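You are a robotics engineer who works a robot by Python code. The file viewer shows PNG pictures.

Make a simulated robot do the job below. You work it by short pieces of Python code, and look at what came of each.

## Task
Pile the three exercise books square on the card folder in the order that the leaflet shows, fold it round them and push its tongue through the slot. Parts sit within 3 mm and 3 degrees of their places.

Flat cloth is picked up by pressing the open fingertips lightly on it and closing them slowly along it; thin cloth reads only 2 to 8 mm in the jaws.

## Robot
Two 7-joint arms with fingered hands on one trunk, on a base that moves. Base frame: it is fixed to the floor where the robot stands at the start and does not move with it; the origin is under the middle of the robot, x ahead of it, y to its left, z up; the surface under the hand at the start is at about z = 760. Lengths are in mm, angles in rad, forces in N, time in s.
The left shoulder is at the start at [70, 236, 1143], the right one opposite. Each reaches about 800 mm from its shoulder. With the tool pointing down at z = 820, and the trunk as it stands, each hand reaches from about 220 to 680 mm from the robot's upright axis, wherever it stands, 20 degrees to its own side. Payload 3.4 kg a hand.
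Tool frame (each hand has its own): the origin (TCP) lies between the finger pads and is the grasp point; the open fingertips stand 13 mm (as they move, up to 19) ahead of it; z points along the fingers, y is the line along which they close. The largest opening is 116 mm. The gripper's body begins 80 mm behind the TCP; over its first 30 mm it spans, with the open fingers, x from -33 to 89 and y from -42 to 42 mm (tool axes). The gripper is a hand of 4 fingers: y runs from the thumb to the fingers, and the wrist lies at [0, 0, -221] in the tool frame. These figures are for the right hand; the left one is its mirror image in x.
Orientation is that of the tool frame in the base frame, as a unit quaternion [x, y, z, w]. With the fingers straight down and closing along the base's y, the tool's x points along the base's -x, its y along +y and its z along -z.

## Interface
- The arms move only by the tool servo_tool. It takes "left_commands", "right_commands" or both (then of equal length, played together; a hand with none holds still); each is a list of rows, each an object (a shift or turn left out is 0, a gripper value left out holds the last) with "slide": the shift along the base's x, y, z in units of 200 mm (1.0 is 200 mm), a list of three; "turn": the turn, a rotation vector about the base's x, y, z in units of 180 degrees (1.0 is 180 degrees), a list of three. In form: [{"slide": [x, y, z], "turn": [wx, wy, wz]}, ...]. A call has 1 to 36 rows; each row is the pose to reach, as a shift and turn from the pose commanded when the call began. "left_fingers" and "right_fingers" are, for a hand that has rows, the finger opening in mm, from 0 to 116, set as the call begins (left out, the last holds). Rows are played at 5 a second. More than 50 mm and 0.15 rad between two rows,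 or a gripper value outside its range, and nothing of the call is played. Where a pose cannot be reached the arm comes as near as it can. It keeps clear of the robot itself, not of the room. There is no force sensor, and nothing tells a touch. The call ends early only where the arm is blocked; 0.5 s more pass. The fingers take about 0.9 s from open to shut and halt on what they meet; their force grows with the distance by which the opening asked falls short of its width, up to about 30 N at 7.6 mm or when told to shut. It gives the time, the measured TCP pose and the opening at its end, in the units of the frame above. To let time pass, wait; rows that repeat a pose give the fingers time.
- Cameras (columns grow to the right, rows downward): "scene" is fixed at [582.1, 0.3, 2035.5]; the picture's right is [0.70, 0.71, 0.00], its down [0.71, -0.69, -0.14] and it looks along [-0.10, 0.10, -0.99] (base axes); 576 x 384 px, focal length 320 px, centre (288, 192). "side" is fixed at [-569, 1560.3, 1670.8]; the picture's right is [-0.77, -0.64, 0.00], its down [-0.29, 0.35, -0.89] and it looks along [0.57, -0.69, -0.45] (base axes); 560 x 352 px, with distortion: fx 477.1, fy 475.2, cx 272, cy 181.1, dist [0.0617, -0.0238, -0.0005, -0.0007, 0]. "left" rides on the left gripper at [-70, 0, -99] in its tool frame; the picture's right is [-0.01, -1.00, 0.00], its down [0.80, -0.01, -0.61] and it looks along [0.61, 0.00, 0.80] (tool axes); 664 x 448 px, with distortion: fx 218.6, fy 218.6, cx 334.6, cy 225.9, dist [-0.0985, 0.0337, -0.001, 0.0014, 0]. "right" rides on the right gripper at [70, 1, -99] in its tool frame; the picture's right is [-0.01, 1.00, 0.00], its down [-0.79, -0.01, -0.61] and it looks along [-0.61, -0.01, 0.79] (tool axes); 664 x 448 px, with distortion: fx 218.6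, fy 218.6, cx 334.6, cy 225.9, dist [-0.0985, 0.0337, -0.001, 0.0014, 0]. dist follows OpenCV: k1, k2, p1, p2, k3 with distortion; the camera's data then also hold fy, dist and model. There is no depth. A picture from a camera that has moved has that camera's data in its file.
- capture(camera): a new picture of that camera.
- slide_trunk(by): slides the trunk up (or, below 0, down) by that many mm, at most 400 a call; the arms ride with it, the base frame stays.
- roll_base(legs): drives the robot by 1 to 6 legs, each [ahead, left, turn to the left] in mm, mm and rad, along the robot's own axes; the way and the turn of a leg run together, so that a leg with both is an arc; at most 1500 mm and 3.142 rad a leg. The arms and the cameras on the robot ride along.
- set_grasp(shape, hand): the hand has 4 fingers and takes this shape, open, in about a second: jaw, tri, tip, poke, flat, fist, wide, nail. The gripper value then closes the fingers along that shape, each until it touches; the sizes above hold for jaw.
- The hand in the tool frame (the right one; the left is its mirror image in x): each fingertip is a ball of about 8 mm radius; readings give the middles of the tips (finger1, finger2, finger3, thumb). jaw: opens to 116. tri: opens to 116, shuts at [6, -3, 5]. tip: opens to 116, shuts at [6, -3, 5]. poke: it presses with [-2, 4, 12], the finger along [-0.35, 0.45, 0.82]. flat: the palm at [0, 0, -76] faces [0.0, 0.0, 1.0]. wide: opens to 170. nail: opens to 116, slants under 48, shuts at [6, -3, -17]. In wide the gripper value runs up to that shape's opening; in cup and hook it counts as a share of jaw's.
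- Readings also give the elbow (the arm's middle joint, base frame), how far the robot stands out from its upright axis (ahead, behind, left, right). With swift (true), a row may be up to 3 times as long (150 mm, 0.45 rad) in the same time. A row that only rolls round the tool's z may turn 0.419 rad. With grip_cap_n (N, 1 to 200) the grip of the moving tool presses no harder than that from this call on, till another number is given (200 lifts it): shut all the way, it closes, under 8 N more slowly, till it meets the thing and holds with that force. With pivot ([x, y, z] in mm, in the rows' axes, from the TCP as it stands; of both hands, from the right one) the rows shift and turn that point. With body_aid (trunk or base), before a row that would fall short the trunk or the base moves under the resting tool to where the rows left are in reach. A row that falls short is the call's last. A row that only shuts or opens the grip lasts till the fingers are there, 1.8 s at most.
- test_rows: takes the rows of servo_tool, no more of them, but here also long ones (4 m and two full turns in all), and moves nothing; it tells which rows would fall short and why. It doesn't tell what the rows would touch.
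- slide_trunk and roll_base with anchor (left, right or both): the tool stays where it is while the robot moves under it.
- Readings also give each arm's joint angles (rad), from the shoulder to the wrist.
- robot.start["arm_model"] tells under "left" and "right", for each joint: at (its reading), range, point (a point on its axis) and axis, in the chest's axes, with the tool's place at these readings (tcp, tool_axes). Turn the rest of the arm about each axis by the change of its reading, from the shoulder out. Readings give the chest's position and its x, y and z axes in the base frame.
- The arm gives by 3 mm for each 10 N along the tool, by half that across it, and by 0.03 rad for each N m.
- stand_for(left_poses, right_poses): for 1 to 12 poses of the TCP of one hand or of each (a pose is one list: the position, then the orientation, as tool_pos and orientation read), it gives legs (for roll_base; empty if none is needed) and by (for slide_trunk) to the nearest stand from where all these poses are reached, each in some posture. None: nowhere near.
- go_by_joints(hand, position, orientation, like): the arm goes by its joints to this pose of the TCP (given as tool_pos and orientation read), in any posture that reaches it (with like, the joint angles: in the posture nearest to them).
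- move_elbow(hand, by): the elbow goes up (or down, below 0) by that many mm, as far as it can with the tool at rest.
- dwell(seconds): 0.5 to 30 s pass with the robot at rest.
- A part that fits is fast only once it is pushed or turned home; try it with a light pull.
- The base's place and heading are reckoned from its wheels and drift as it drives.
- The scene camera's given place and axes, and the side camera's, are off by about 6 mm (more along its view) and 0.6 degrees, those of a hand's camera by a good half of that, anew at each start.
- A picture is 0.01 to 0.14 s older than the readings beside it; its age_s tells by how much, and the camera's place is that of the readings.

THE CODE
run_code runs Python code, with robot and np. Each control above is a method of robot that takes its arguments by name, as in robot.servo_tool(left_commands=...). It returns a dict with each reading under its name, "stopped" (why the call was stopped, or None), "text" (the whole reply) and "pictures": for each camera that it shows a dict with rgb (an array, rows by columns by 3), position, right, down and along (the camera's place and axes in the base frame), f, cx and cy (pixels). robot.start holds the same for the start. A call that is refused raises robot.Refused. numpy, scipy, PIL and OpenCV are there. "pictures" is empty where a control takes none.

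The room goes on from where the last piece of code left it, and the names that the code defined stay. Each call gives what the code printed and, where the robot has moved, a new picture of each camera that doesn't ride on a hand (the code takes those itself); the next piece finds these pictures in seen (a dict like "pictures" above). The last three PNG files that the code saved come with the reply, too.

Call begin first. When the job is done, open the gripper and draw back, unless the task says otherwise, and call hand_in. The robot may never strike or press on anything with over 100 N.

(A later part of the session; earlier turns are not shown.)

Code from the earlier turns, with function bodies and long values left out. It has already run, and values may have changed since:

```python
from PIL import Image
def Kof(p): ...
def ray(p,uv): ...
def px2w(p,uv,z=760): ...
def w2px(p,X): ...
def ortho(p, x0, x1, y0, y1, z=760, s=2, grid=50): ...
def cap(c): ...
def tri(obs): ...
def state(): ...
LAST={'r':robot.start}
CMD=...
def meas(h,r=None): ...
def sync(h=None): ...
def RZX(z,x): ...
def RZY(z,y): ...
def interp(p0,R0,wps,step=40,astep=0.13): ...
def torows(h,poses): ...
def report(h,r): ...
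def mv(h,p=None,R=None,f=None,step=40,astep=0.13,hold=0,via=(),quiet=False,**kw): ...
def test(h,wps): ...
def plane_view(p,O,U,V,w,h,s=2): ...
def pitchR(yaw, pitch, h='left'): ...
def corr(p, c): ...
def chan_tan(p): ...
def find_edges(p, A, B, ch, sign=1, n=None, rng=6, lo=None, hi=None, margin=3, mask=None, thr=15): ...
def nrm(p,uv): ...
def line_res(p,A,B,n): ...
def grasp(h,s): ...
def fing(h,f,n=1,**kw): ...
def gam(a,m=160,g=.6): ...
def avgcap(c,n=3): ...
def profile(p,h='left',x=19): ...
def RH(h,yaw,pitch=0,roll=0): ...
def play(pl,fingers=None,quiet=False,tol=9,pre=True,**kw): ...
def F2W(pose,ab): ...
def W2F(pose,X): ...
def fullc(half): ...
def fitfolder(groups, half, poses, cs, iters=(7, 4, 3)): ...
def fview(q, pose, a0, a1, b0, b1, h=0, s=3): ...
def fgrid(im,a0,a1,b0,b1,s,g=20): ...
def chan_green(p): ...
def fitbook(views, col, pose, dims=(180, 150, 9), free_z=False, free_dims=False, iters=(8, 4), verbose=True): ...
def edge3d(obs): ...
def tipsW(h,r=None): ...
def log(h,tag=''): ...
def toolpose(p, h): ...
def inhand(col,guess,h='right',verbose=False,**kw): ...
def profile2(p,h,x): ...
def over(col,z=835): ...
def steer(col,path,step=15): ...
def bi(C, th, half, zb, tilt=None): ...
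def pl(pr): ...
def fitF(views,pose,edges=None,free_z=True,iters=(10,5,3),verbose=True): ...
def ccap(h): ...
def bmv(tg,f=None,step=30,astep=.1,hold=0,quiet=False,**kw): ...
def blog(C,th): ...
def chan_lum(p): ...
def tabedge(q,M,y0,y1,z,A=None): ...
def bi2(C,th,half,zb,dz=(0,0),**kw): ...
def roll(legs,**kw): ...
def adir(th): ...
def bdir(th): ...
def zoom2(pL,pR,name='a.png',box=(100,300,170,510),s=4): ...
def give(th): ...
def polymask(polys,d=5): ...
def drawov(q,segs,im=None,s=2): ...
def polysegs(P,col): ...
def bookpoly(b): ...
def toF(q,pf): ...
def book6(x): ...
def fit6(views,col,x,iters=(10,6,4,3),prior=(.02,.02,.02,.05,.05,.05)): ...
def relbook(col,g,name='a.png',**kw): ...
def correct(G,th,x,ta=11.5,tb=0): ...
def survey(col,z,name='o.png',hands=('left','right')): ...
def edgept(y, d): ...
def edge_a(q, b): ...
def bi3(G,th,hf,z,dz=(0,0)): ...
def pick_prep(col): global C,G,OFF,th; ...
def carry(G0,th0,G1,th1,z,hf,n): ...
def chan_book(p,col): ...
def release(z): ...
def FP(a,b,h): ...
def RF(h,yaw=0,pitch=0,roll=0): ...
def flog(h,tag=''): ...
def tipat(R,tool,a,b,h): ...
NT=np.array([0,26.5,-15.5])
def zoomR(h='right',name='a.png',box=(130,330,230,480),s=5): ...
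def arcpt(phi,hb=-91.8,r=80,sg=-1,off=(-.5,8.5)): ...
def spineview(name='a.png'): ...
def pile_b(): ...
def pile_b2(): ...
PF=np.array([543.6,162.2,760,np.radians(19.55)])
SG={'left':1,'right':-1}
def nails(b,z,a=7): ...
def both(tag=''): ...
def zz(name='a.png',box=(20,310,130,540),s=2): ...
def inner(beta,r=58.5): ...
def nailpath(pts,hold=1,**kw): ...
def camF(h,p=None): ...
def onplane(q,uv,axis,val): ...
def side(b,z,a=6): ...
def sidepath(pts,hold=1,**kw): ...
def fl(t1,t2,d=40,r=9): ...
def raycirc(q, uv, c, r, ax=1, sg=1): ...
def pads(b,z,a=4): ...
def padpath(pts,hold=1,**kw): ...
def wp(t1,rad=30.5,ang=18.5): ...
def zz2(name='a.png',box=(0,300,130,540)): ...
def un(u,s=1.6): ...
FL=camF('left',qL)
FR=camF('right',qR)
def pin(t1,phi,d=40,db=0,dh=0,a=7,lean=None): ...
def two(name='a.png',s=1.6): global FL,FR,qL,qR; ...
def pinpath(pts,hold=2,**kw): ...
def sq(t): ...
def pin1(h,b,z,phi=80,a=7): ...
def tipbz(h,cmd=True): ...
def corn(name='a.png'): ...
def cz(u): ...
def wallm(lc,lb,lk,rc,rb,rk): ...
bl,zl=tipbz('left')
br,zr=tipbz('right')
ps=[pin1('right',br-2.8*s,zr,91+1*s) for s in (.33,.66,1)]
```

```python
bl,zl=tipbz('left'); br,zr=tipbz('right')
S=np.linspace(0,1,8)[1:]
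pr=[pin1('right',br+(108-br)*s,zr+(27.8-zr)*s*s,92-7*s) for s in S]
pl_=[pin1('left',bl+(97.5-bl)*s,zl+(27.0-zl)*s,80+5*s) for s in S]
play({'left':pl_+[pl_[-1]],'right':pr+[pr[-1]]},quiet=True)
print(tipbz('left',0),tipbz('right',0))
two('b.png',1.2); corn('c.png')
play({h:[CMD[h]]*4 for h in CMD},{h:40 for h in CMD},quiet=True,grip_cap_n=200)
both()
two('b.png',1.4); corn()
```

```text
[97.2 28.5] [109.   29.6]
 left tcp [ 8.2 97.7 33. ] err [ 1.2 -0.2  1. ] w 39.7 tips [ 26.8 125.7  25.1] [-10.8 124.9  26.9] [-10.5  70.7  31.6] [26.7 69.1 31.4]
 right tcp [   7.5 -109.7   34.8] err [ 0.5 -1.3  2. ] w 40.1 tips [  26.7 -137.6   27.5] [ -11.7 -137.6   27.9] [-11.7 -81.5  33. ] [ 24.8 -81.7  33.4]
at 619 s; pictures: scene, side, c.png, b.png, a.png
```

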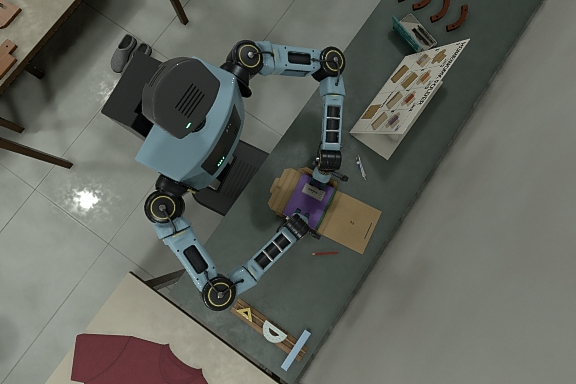

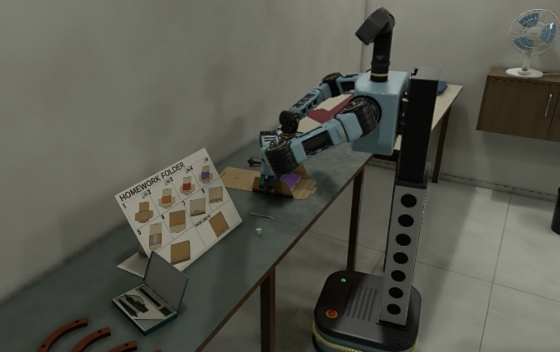

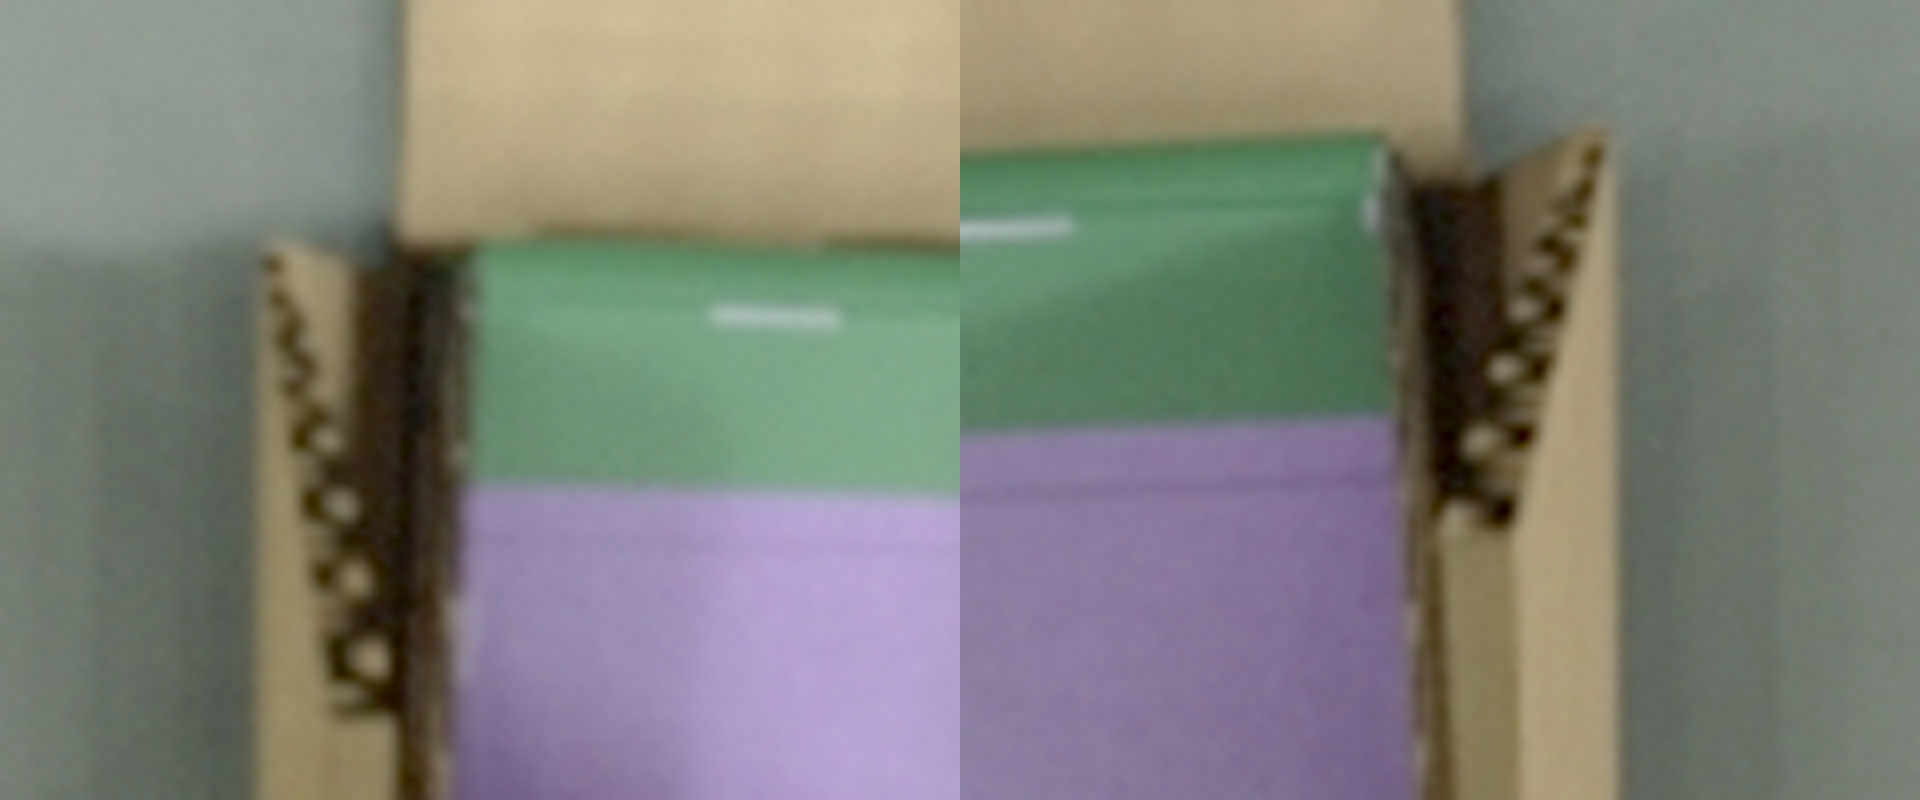

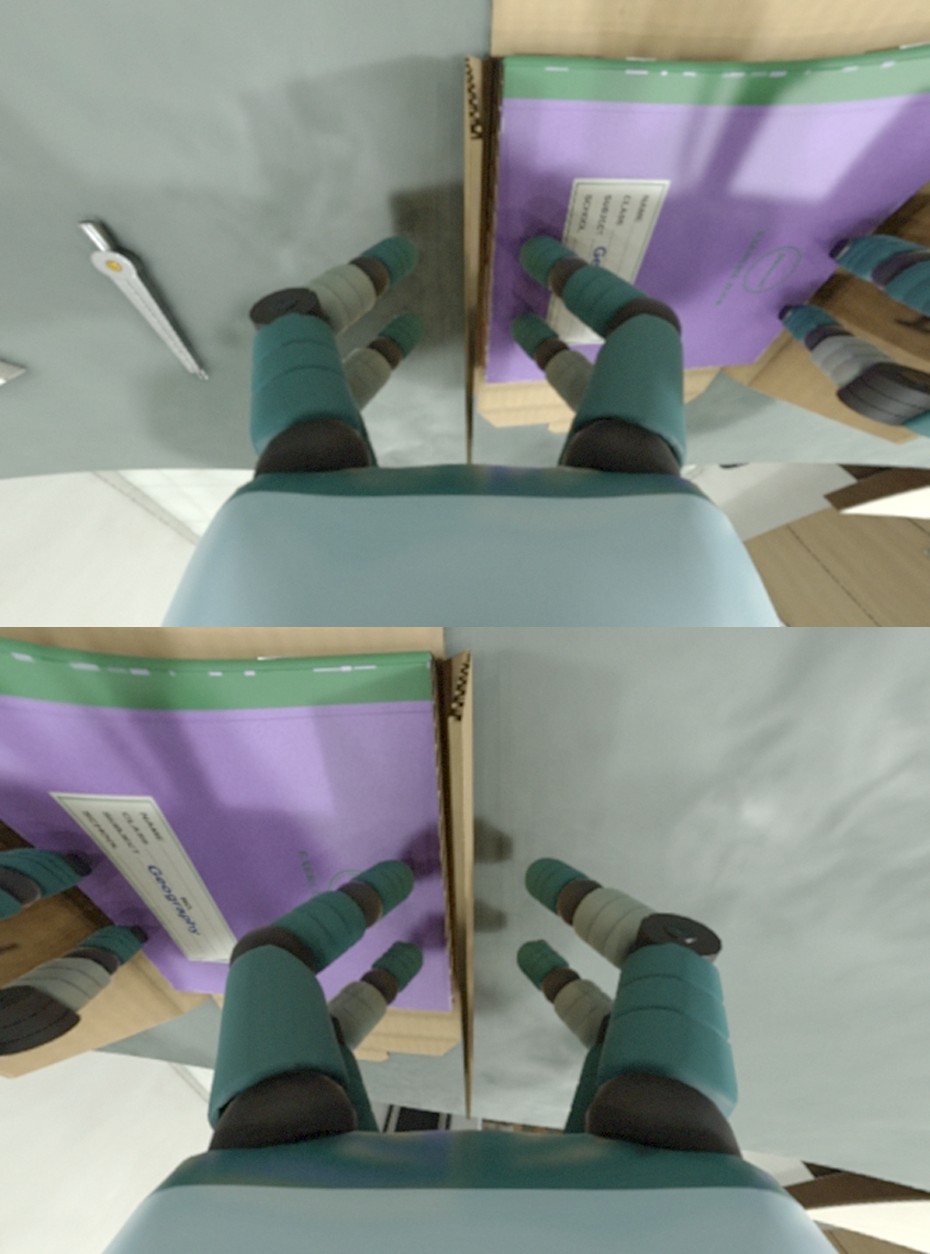

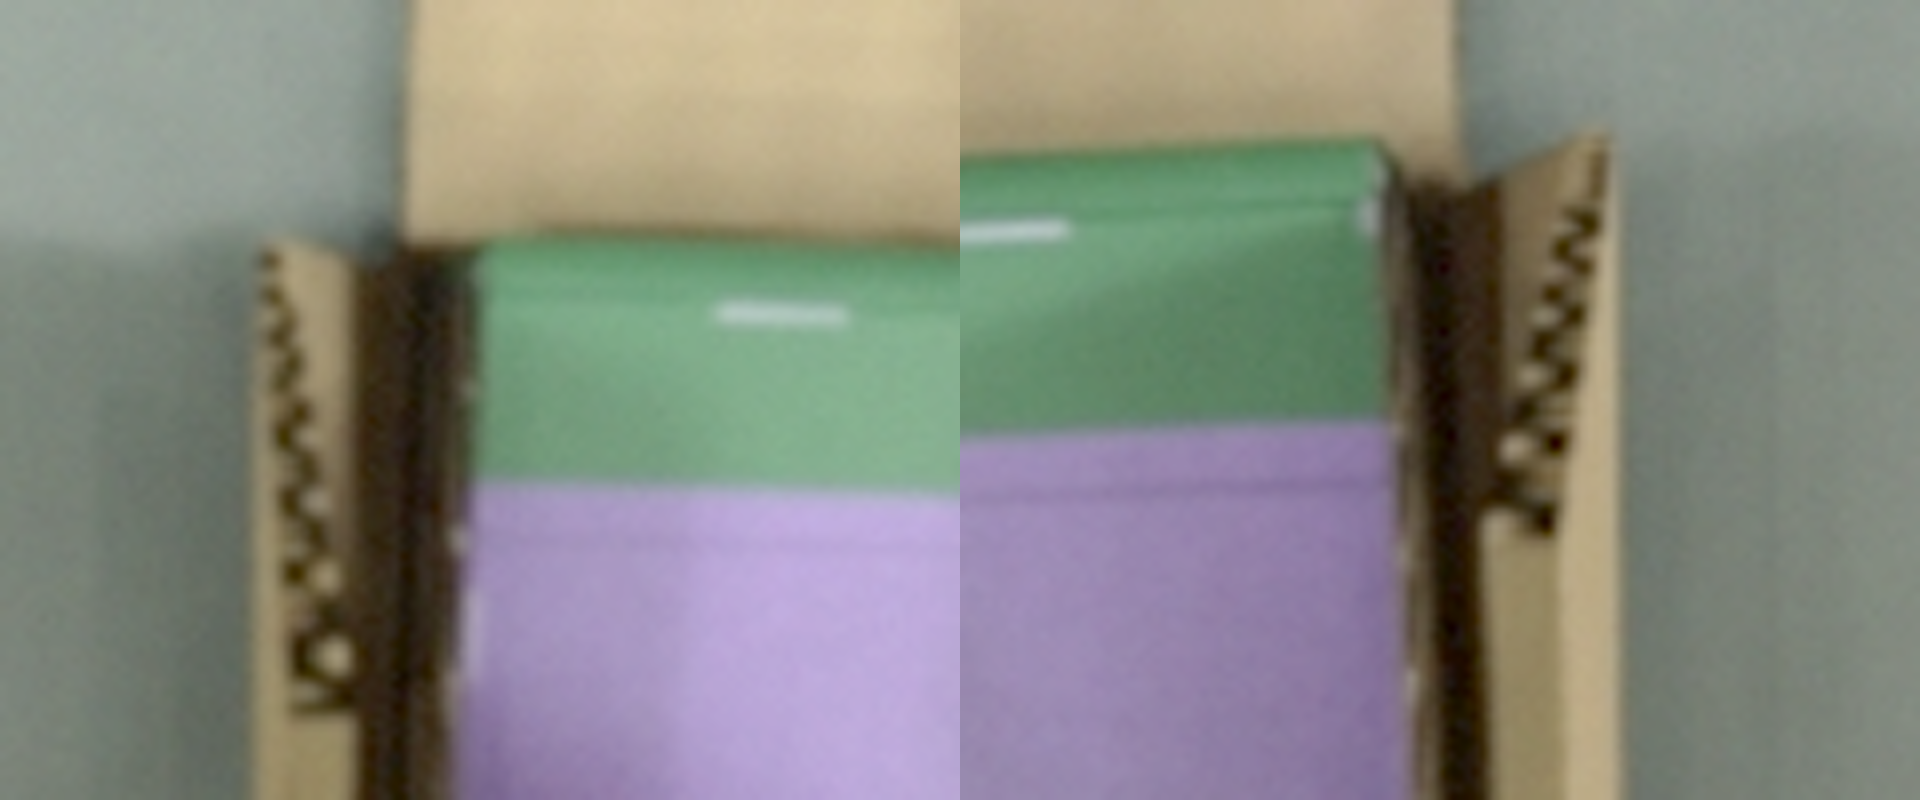

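```python
PF0=PF.copy()
PF[:3]=F2W(PF0,[1,-5.7,0]); print(PF)
bmv({h:(CMD[h][0]+[0,0,72],None) for h in CMD},step=25,quiet=True)
RP={h:RF(h,0,0,-SG[h]*35) for h in CMD}
PT=np.array([0,-8,5.])   # inner balls of the shut jaw
for h in RP: print(h,W2F([0,0,0,PF[3]],RP[h].apply([0,-1,0])))
def psh(b,z,a=7): return {h:(tipat(RP[h],PT,a,SG[h]*b,z),RP[h]) for h in RP}
def pshpath(pts,hold=1,**kw):
    ps=[psh(b,z) for b,z in pts]; ps+=[ps[-1]]*hold
    return play({h:[p[h] for p in ps] for h in RP},quiet=True,**kw)
bmv(psh(128,103),f=0,step=25,quiet=True,hold=2)
bmv(psh(126,66),step=20,quiet=True)
both(); two('b.png',1.4)
print([np.round(fl(t1,ph-t1,45,9),1) for t1,ph in ((59,88),(70,110),(80,130),(85,150),(88,170),(88,180))])
```

```text
[546.4 157.2 760.    0.3]
left [ 0.  -0.8  0.6]
right [0.  0.8 0.6]
 left tcp [  7.5 136.   67.3] err [0.5 0.6 1.8] w 0.0 tips [ 26.7 137.9  60.3] [-10.9 138.1  60.8] [-11.9 130.3  65.6] [ 26.7 131.5  66.7]
 right tcp [   6.4 -136.3   67.8] err [-0.6 -0.8  2.3] w 1.1 tips [  25.  -137.4   62.7] [ -12.5 -135.1   66.2] [ -13.  -127.9   71.2] [  24.5 -130.5   68.6]
[array([114.8,  62.6]), array([93.8, 64.9]), array([75.3, 60.7]), array([61.1, 51. ]), array([51.8, 37.5]), array([49.5, 29.8])]
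at 624 s; pictures: scene, side, b.png
```

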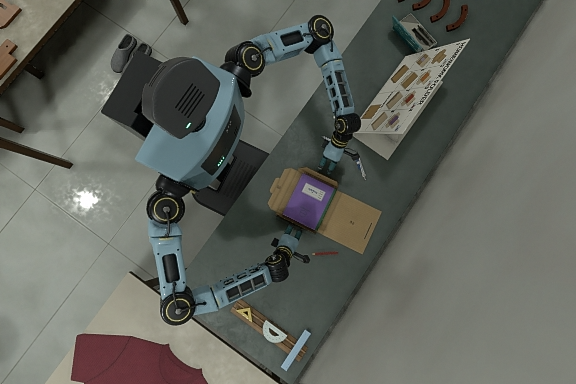

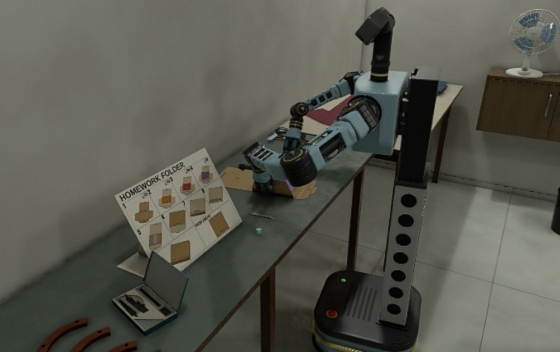

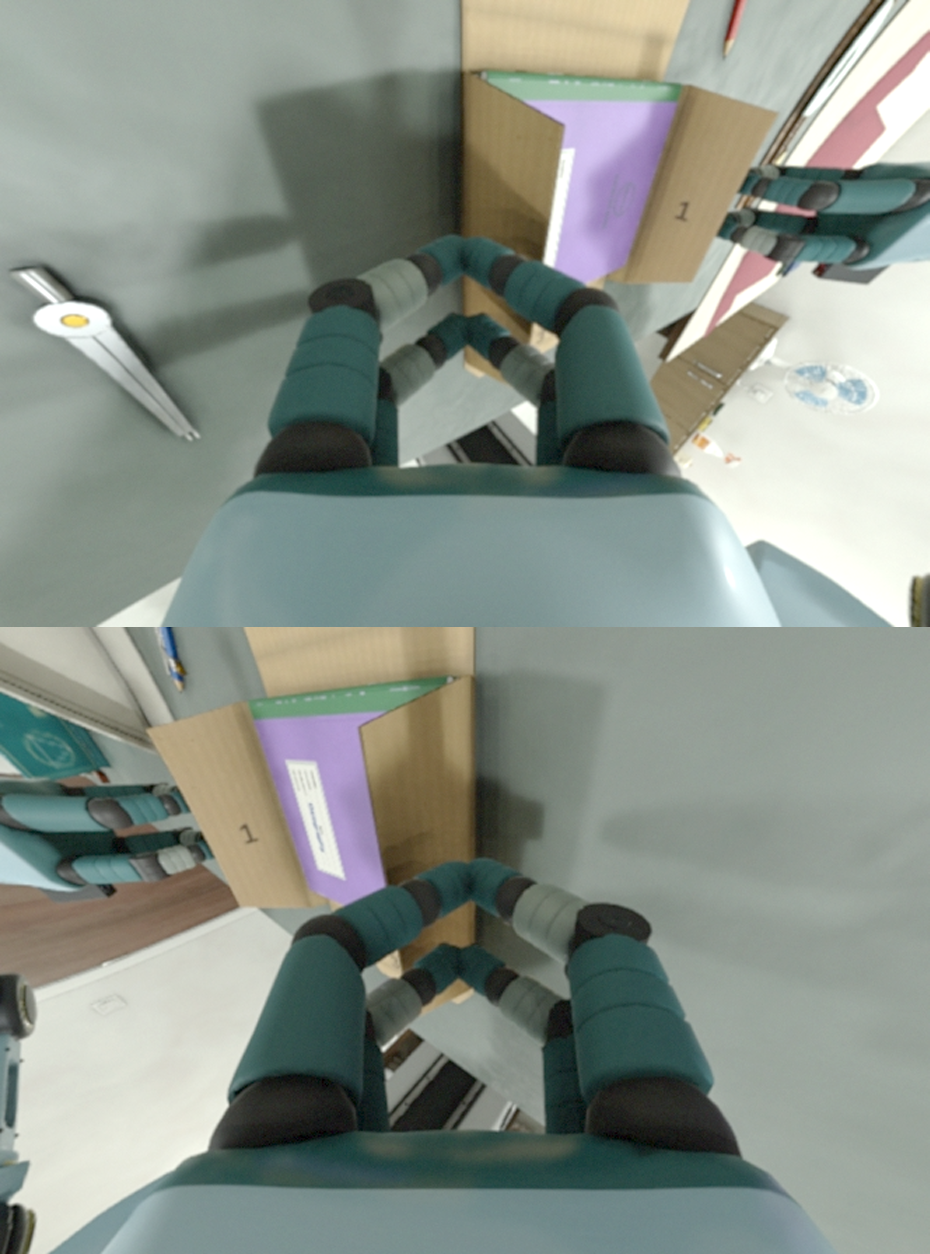

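```python
pts=[(118,63)]+[fl(t1,ph-t1,43,6) for t1,ph in zip(np.linspace(59,80,10),np.linspace(88,150,10))]
pshpath(pts,hold=2)
both(); two('b.png',1.6)
```

```text
left tcp [ 7.7 74.2 48.3] err [0.7 1.7 1.6] w 0.0 tips [26.9 76.3 41.2] [-10.7  76.3  41.9] [-11.6  68.5  46.6] [27.  69.8 47.7]
 right tcp [  7.7 -73.4  48.7] err [ 0.7 -0.9  2. ] w 1.1 tips [ 26.4 -74.5  43.6] [-11.2 -72.2  47. ] [-11.7 -65.   52.1] [ 25.8 -67.7  49.5]
at 626 s; pictures: scene, side, b.png
```

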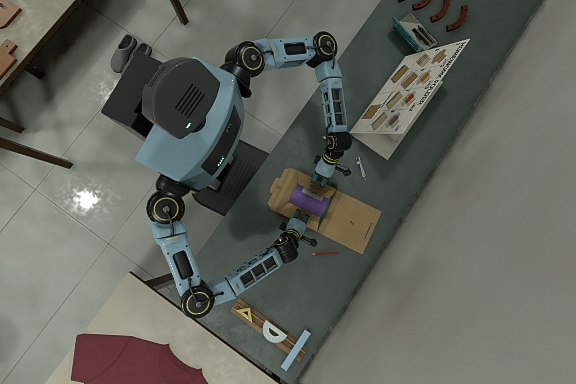

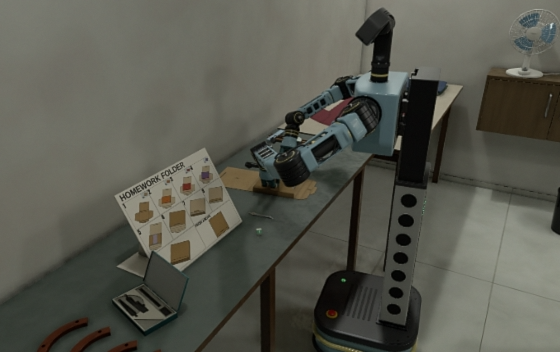

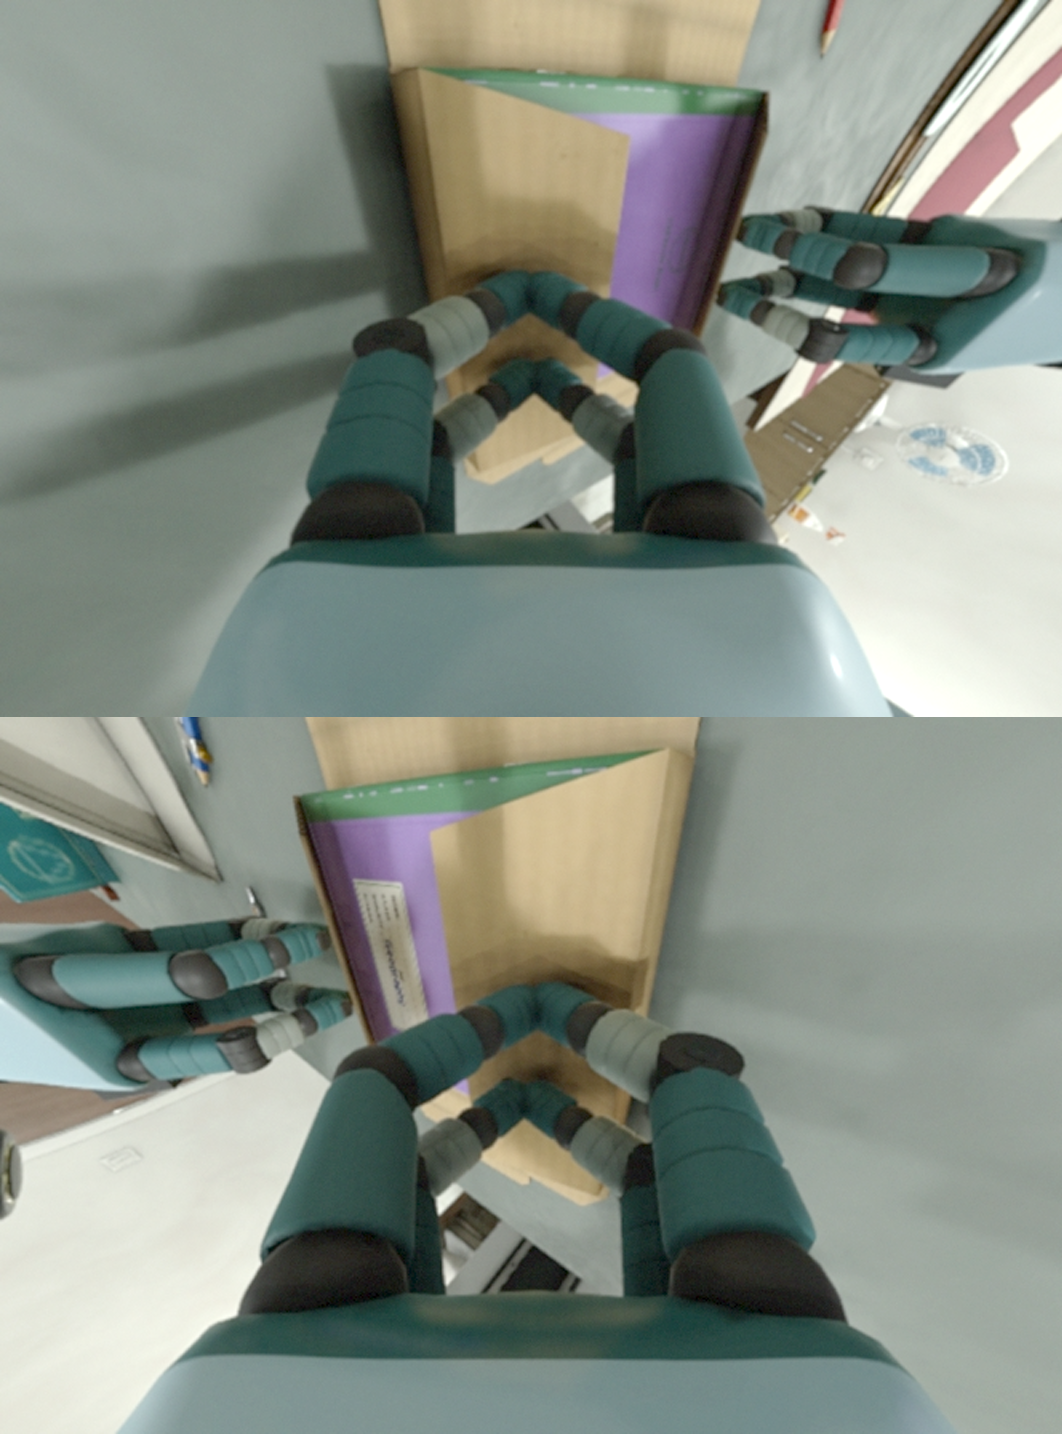

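```python
def flapm(q,sg,base,crease,tip,s=1.6):
    B=onplane(q,[un(base,s)],2,0.3)[0]
    c=np.array([abs(B[1])-.8,1.0])
    w=raycirc(q,un(crease,s),c,20.8,1,sg)[0]
    t1=np.radians(w[0]); cc=c+20.3*np.array([np.cos(t1),np.sin(t1)])
    f=raycirc(q,un(tip,s),cc,60,1,sg)
    print('base',B,'wall',w,'flap',f)
flapm(FL,1,(391,72),(418,68),(630,135))
flapm(FR,-1,(695,40),(669,30),(430,114))
print(tri([(FL,[un((418,68))]),(FR,[un((295,80))])]), tri([(FL,[un((630,135))]),(FR,[un((299,117))])]))
print(tri([(FL,[un((768,92))]),(FR,[un((669,30))])]), tri([(FL,[un((768,130))]),(FR,[un((430,114))])]))
```

```text
base [87.9 91.7  0.3] wall (90.6, array([87.4, 90.7, 21.8])) flap [(113.1, array([74. , 67.1, 76.5])), (151.5, array([71.8, 38. , 49.9]))]
base [ 88.5 -95.    0.3] wall (88.8, array([88.1, 94.6, 21.8])) flap [(111.6, array([72.5, 72.5, 77.1])), (149.9, array([72. , 42.7, 51.3]))]
(array([87.1, 90.2, 20.4]), [0.4, 0.4]) (array([71.9, 37.1, 49.1]), [0.2, 0.2])
(array([ 87.9, -94.4,  20.9]), [0.3, 0.3]) (array([ 72.4, -43.1,  51.7]), [0.4, 0.4])
at 626 s; pictures: none, as the robot has not moved
```

```python
pshpath([(61,44),(59.3,41),(58,38),(57,35.5),(56.5,33.5)],hold=8)
both(); two('b.png',1.6)
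```

```text
left tcp [ 7.1 67.8 35.4] err [0.1 1.8 2.4] w 0.0 tips [25.8 68.5 28.2] [-11.3  69.9  29. ] [-12.3  62.1  33.7] [25.4 62.7 33.7]
 right tcp [  7.3 -66.4  35.1] err [ 0.3 -0.5  2.1] w 1.1 tips [ 26.  -67.6  30. ] [-11.6 -65.3  33.4] [-12.1 -58.   38.4] [ 25.4 -60.7  36. ]
at 629 s; pictures: scene, side, b.png
```

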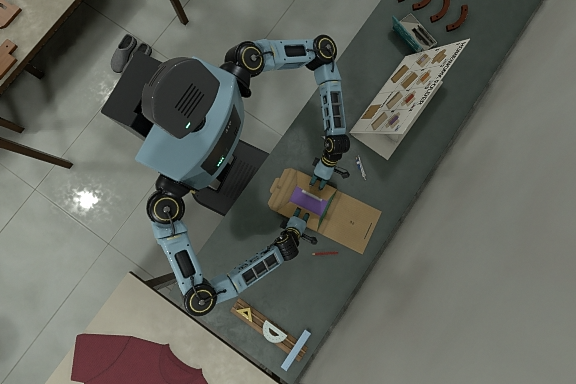

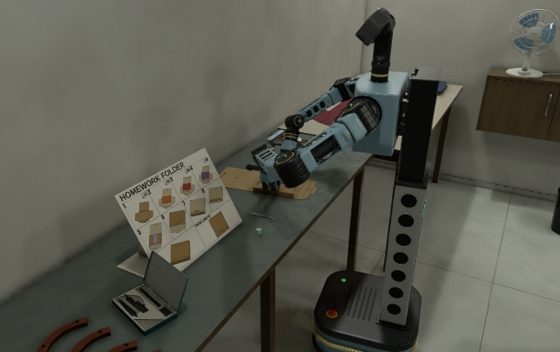

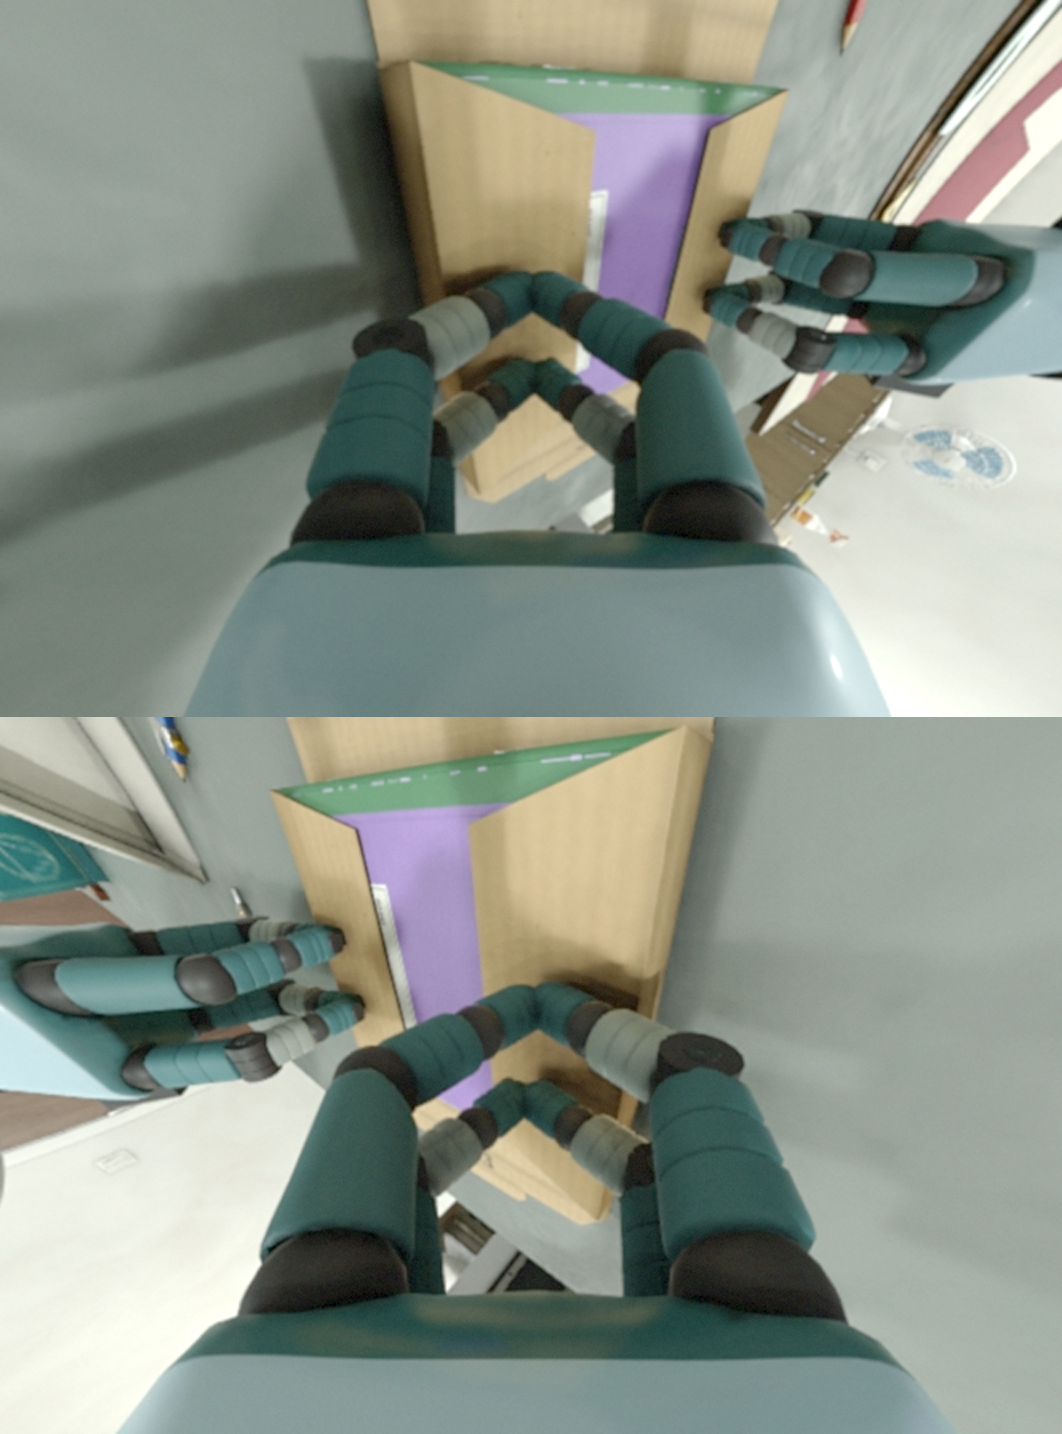

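```python
print('Lcrease',tri([(FL,[un((411,62))]),(FR,[un((273,73))])]),'Ltip', tri([(FL,[un((595,128))]),(FR,[un((356,112))])]))
print('Rcrease',tri([(FL,[un((788,89))]),(FR,[un((684,11))])]),'Rtip', tri([(FL,[un((711,128))]),(FR,[un((470,108))])]))
flapm(FL,1,(378,66),(411,62),(595,128))
flapm(FR,-1,(712,20),(684,11),(470,108))
pshpath([(58,38),(62,46),(70,56),(82,66),(96,74),(108,84),(112,100)],hold=2)
both(); two('b.png',1.6)
```

```text
Lcrease (array([88.2, 89.2, 19. ]), [0.8, 0.8]) Ltip (array([72.8, 29. , 19.3]), [0.7, 0.7])
Rcrease (array([ 88.7, -95.6,  21. ]), [0.8, 0.8]) Rtip (array([ 72.8, -36.4,  21.7]), [0.8, 0.8])
base [87.9 92.3  0.3] wall (93.4, array([87.1, 90.2, 21.8])) flap [(93.8, array([75.7, 86.2, 81.1])), (-179.5, array([72.3, 30.3, 20.7]))]
base [ 90.7 -96.1   0.3] wall (88.5, array([89.3, 95.8, 21.8])) flap [(92.3, array([73.8, 93.4, 81.2])), (-179.8, array([73.5, 35.8, 21.1]))]
 left tcp [  7.2 121.2 101.5] err [ 0.2 -0.2  2. ] w 0.0 tips [ 26.2 123.1  93.8] [-11.2 123.3  95.1] [-12.2 115.5  99.8] [ 26.2 116.8 100.7]
 right tcp [   7.4 -121.3  101.4] err [0.4 0.1 1.9] w 1.1 tips [  26.  -122.4   96.3] [ -11.5 -120.1   99.7] [ -12.1 -112.9  104.7] [  25.5 -115.6  102.3]
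at 631 s; pictures: scene, side, b.png
```

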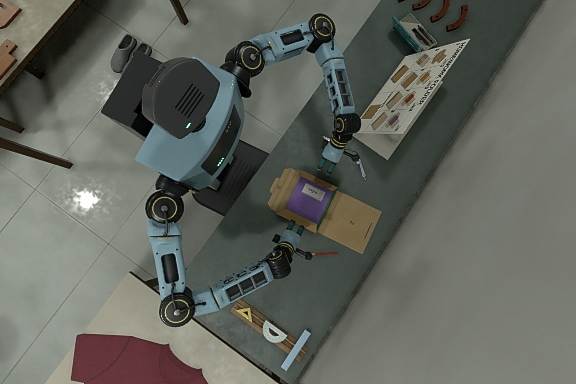

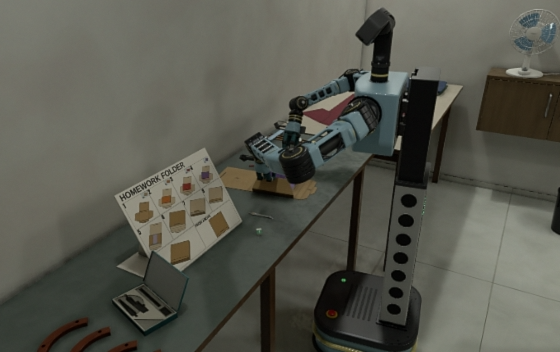

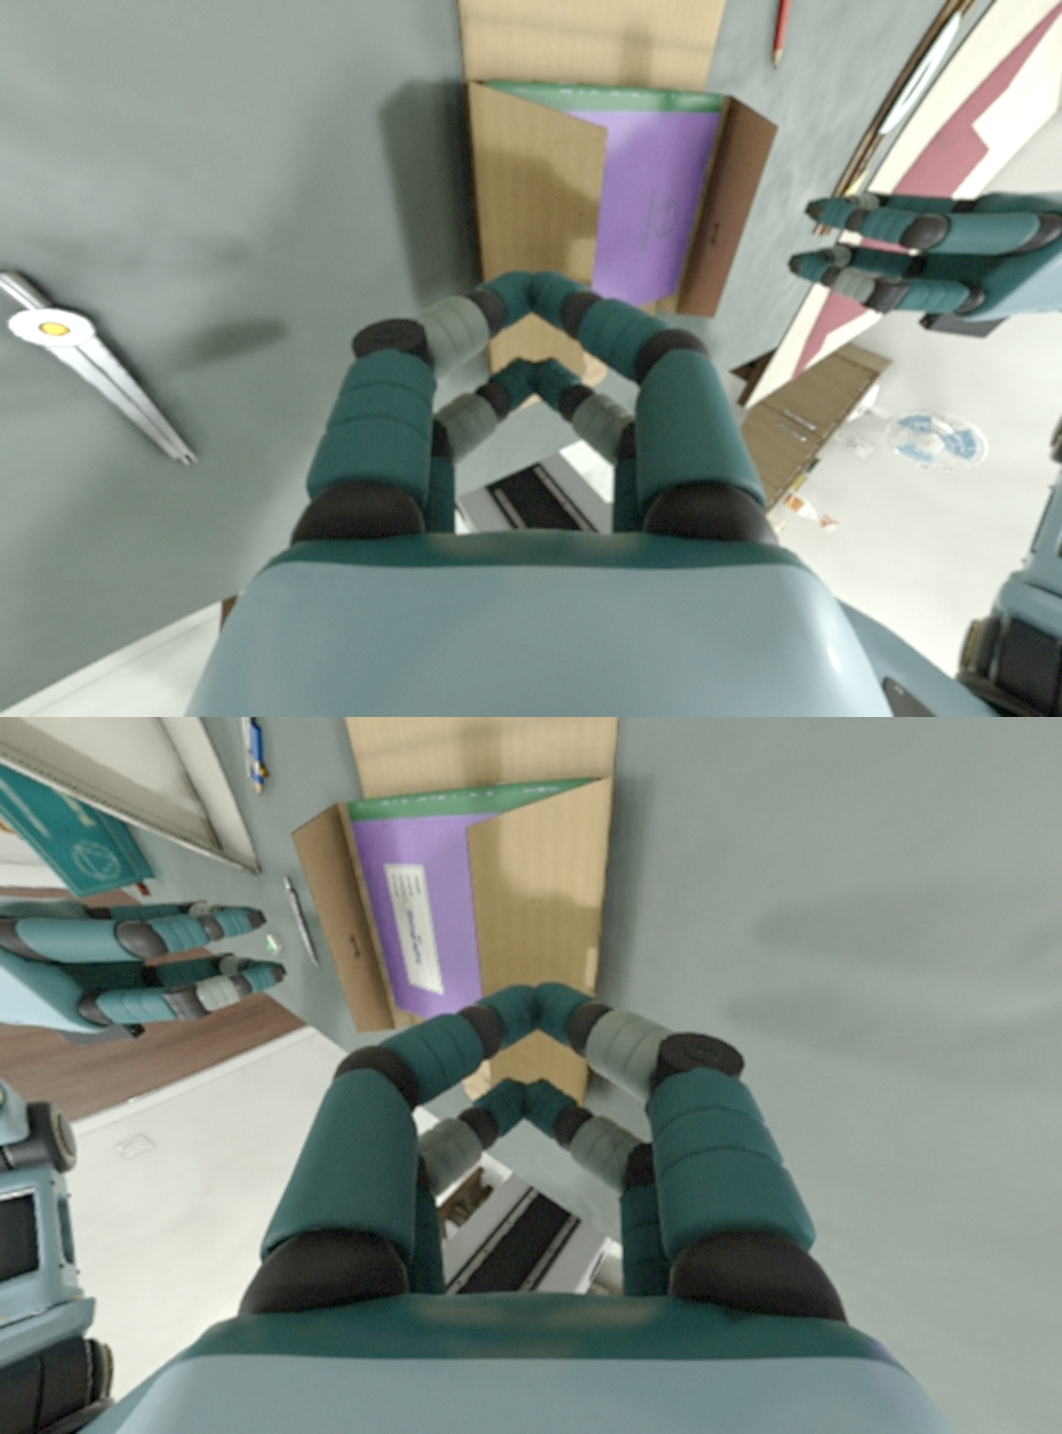

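```python
sc=seen['scene']
for nm,uv,z in (('leaf front-right bottom',(352,134),760),('leaf right top',(388,160),1021),('leaf far top',(470,39),1021),('pencil',(313,254),764),('pencil2',(338,253),764),('compass',(357,157),765),('compass2',(365,178),765)):
    w=px2w(sc,[uv],z)[0] if np.ndim(px2w(sc,[uv],z))>1 else px2w(sc,[uv],z); print(nm,w,W2F(PF,w))
print('robot',W2F(PF,[159.4,18.3,760]))
RC=RF('right',90,0,0)
for ro in (10,-10):
    R=RF('right',90,0,ro); print(ro,'y',W2F([0,0,0,PF[3]],R.apply([0,1,0])),'z',W2F([0,0,0,PF[3]],R.apply([0,0,1])))
RC=RF('right',90,0,10)
def P7(p,R): return [float(x) for x in list(p)+list(R.as_quat())]
rp=[P7(tipat(RC,NT,292,-45,8),RC),P7(tipat(RC,NT,240,-45,135),RC),P7(tipat(RC,NT,110,-45,185),RC)]
RHo=RF('left',0,0,0)
lp=[P7(FP(-110,0,15),RHo),P7(FP(-15,0,49),RF('left',0,60,0))]
r=robot.stand_for(left_poses=lp,right_poses=rp); print(r['text'][:500])
```

```text
leaf front-right bottom [461.2 488.7 760. ] [ 30.7 341.    0. ]
leaf right top [ 628.6  409.2 1021. ] [161.8 210.  261. ]
leaf far top [ 534.3  923.1 1021. ] [244.9 725.8 261. ]
pencil [692.7  28.5 764. ] [  94.8 -170.1    4. ]
pencil2 [758.2 101.  764. ] [ 180.8 -123.8    4. ]
compass [543.5 431.3 765. ] [ 89.  259.4   5. ]
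compass2 [626.4 391.6 765. ] [153.8 194.2   5. ]
robot [-411.2   -1.3    0. ]
10 y [ 1.   0.  -0.2] z [-0.2  0.  -1. ]
-10 y [1.  0.  0.2] z [ 0.2  0.  -1. ]
legs: [[75.0, 0.0, 0.0], [0.0, 0.0, 0.524]]
by: 0.0
at 631 s; pictures: scene, side
```

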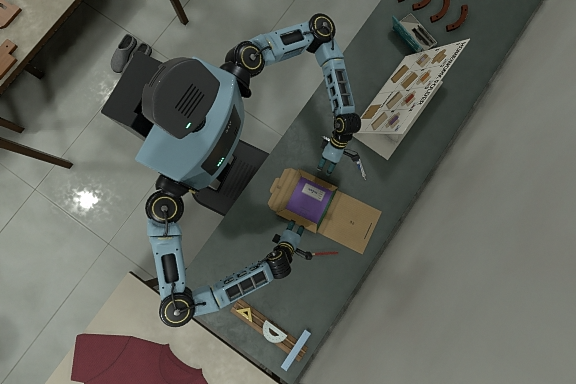

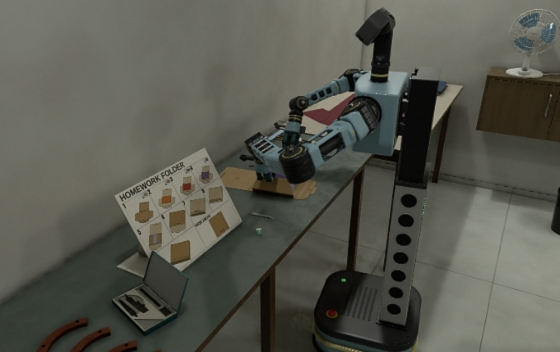

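```python
sc=avgcap('scene',3)
im=fview(sc,PF,-500,500,-600,600,0,1.2)
Image.fromarray(fgrid(gam(im),-500,500,-600,600,1.2,100)).save('a.png')
```

```text
at 631 s; pictures: a.png
```

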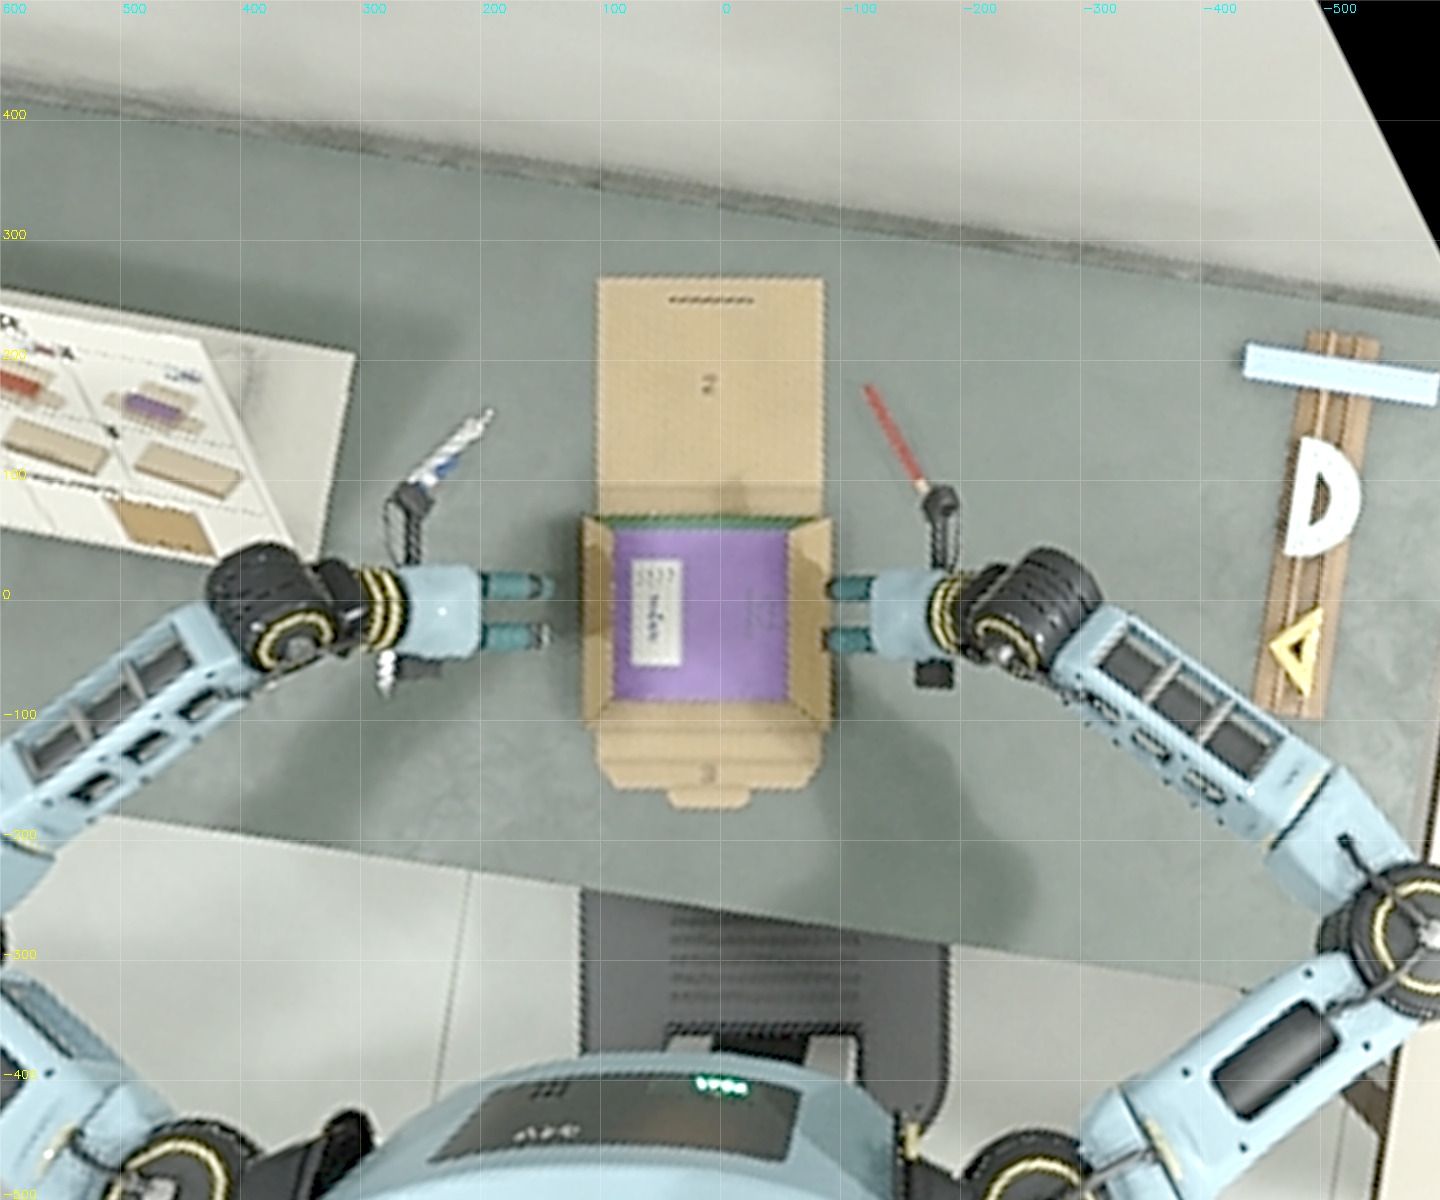

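```python
bmv({'left':(FP(7,115,150),RF('left',0,0,-10)),'right':(FP(7,-115,150),RF('right',0,0,10))},f=116,step=30,quiet=True)
bmv({'left':(FP(-70,70,150),RF('left',0,0,0)),'right':(FP(70,-130,150),RF('right',25,0,0))},step=30,quiet=True)
r=robot.roll_base(legs=[[60,0,0],[0,0,0.5]],anchor='both'); LAST['r']=r; print(r['stopped'],r['robot x, y, heading']); 
for h in CMD: print(h,meas(h)[0]-CMD[h][0])
sync(); both()
print(r['left_elbow'],r['right_elbow'])
```

```text
None [211.2, 39.4, 0.847]
left [ 1.6 -1.  -0.7]
right [-0.8 -4.   1.6]
 left tcp [-68.8  68.5 149.3] err [0. 0. 0.] w 115.9 tips [-50.9 133.9 144.3] [-88.1 135.  144.5] [-86.4   2.5 144.4] [-50.2   2.4 144.2]
 right tcp [  67.9 -133.5  151.6] err [0. 0. 0.] w 115.1 tips [ 112.9 -184.7  147.4] [  78.8 -201.2  146.8] [ 22.8 -82.  147.2] [ 56.9 -65.2 148.1]
[266.9, 439.4, 1104.2] [642.1, -250.9, 1164.2]
at 640 s; pictures: scene, side
```

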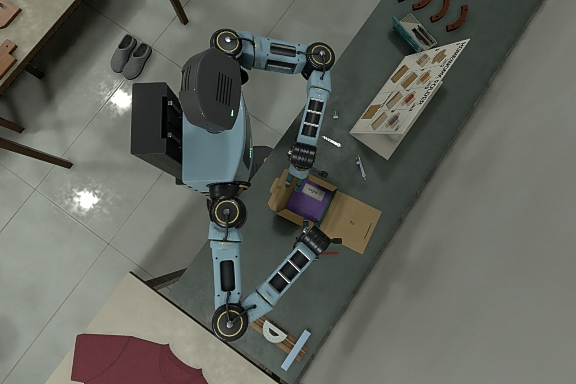

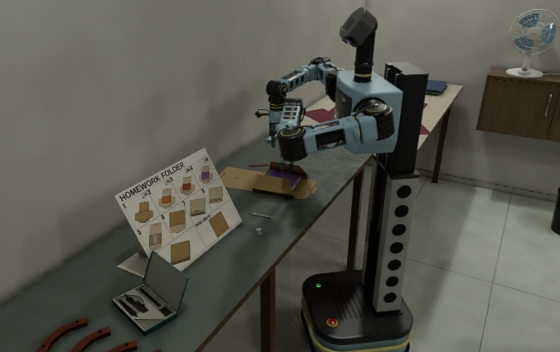

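```python
RC=RF('right',90,0,4)
bmv({'left':(FP(-112,0,110),RF('left',0,0,0)),'right':(FP(190,-45,110),RC)},step=30,quiet=True)
grasp('right','nail'); fing('right',40,4)
test('right',[(tipat(RC,NT,292,-45,40),RC),(tipat(RC,NT,292,-45,5),RC),(tipat(RC,NT,265,-45,96),RC),(tipat(RC,NT,200,-45,161),RC),(tipat(RC,NT,112,-45,185),RC),(tipat(RC,NT,40,-45,168),RC)])
both(); two('b.png',1.6)
```

```text
right nail 115.1 [[19.1, 65.5, 3.9], [-18.8, 66.0, 4.4], [-19.1, -65.7, 4.7], [18.9, -66.5, 3.9]]
right f 40 -> 39.9 [[18.7, 27.0, -16.2], [-18.7, 26.0, -15.7], [-18.8, -26.8, -15.9], [18.8, -26.1, -15.8]]
every row is in reach
right fingertips at the last pose, as now bent (base frame): [[592.0, 148.0, 929.0], [605.0, 112.0, 929.0], [556.0, 95.0, 933.0], [544.0, 130.0, 933.0]]
 left tcp [-113.5    2.1  110.5] err [-1.5  2.1  0.5] w 115.9 tips [-94.8  67.4 105.6] [-132.    68.9  105.8] [-131.9  -63.6  105.5] [-95.7 -64.1 105.3]
 right tcp [190.9 -44.3 109.4] err [ 0.9  0.7 -0.6] w 39.9 tips [219.  -25.7 123.8] [217.9 -63.1 123.2] [165.3 -63.2 127. ] [166.  -25.6 127. ]
at 647 s; pictures: scene, side, b.png
```

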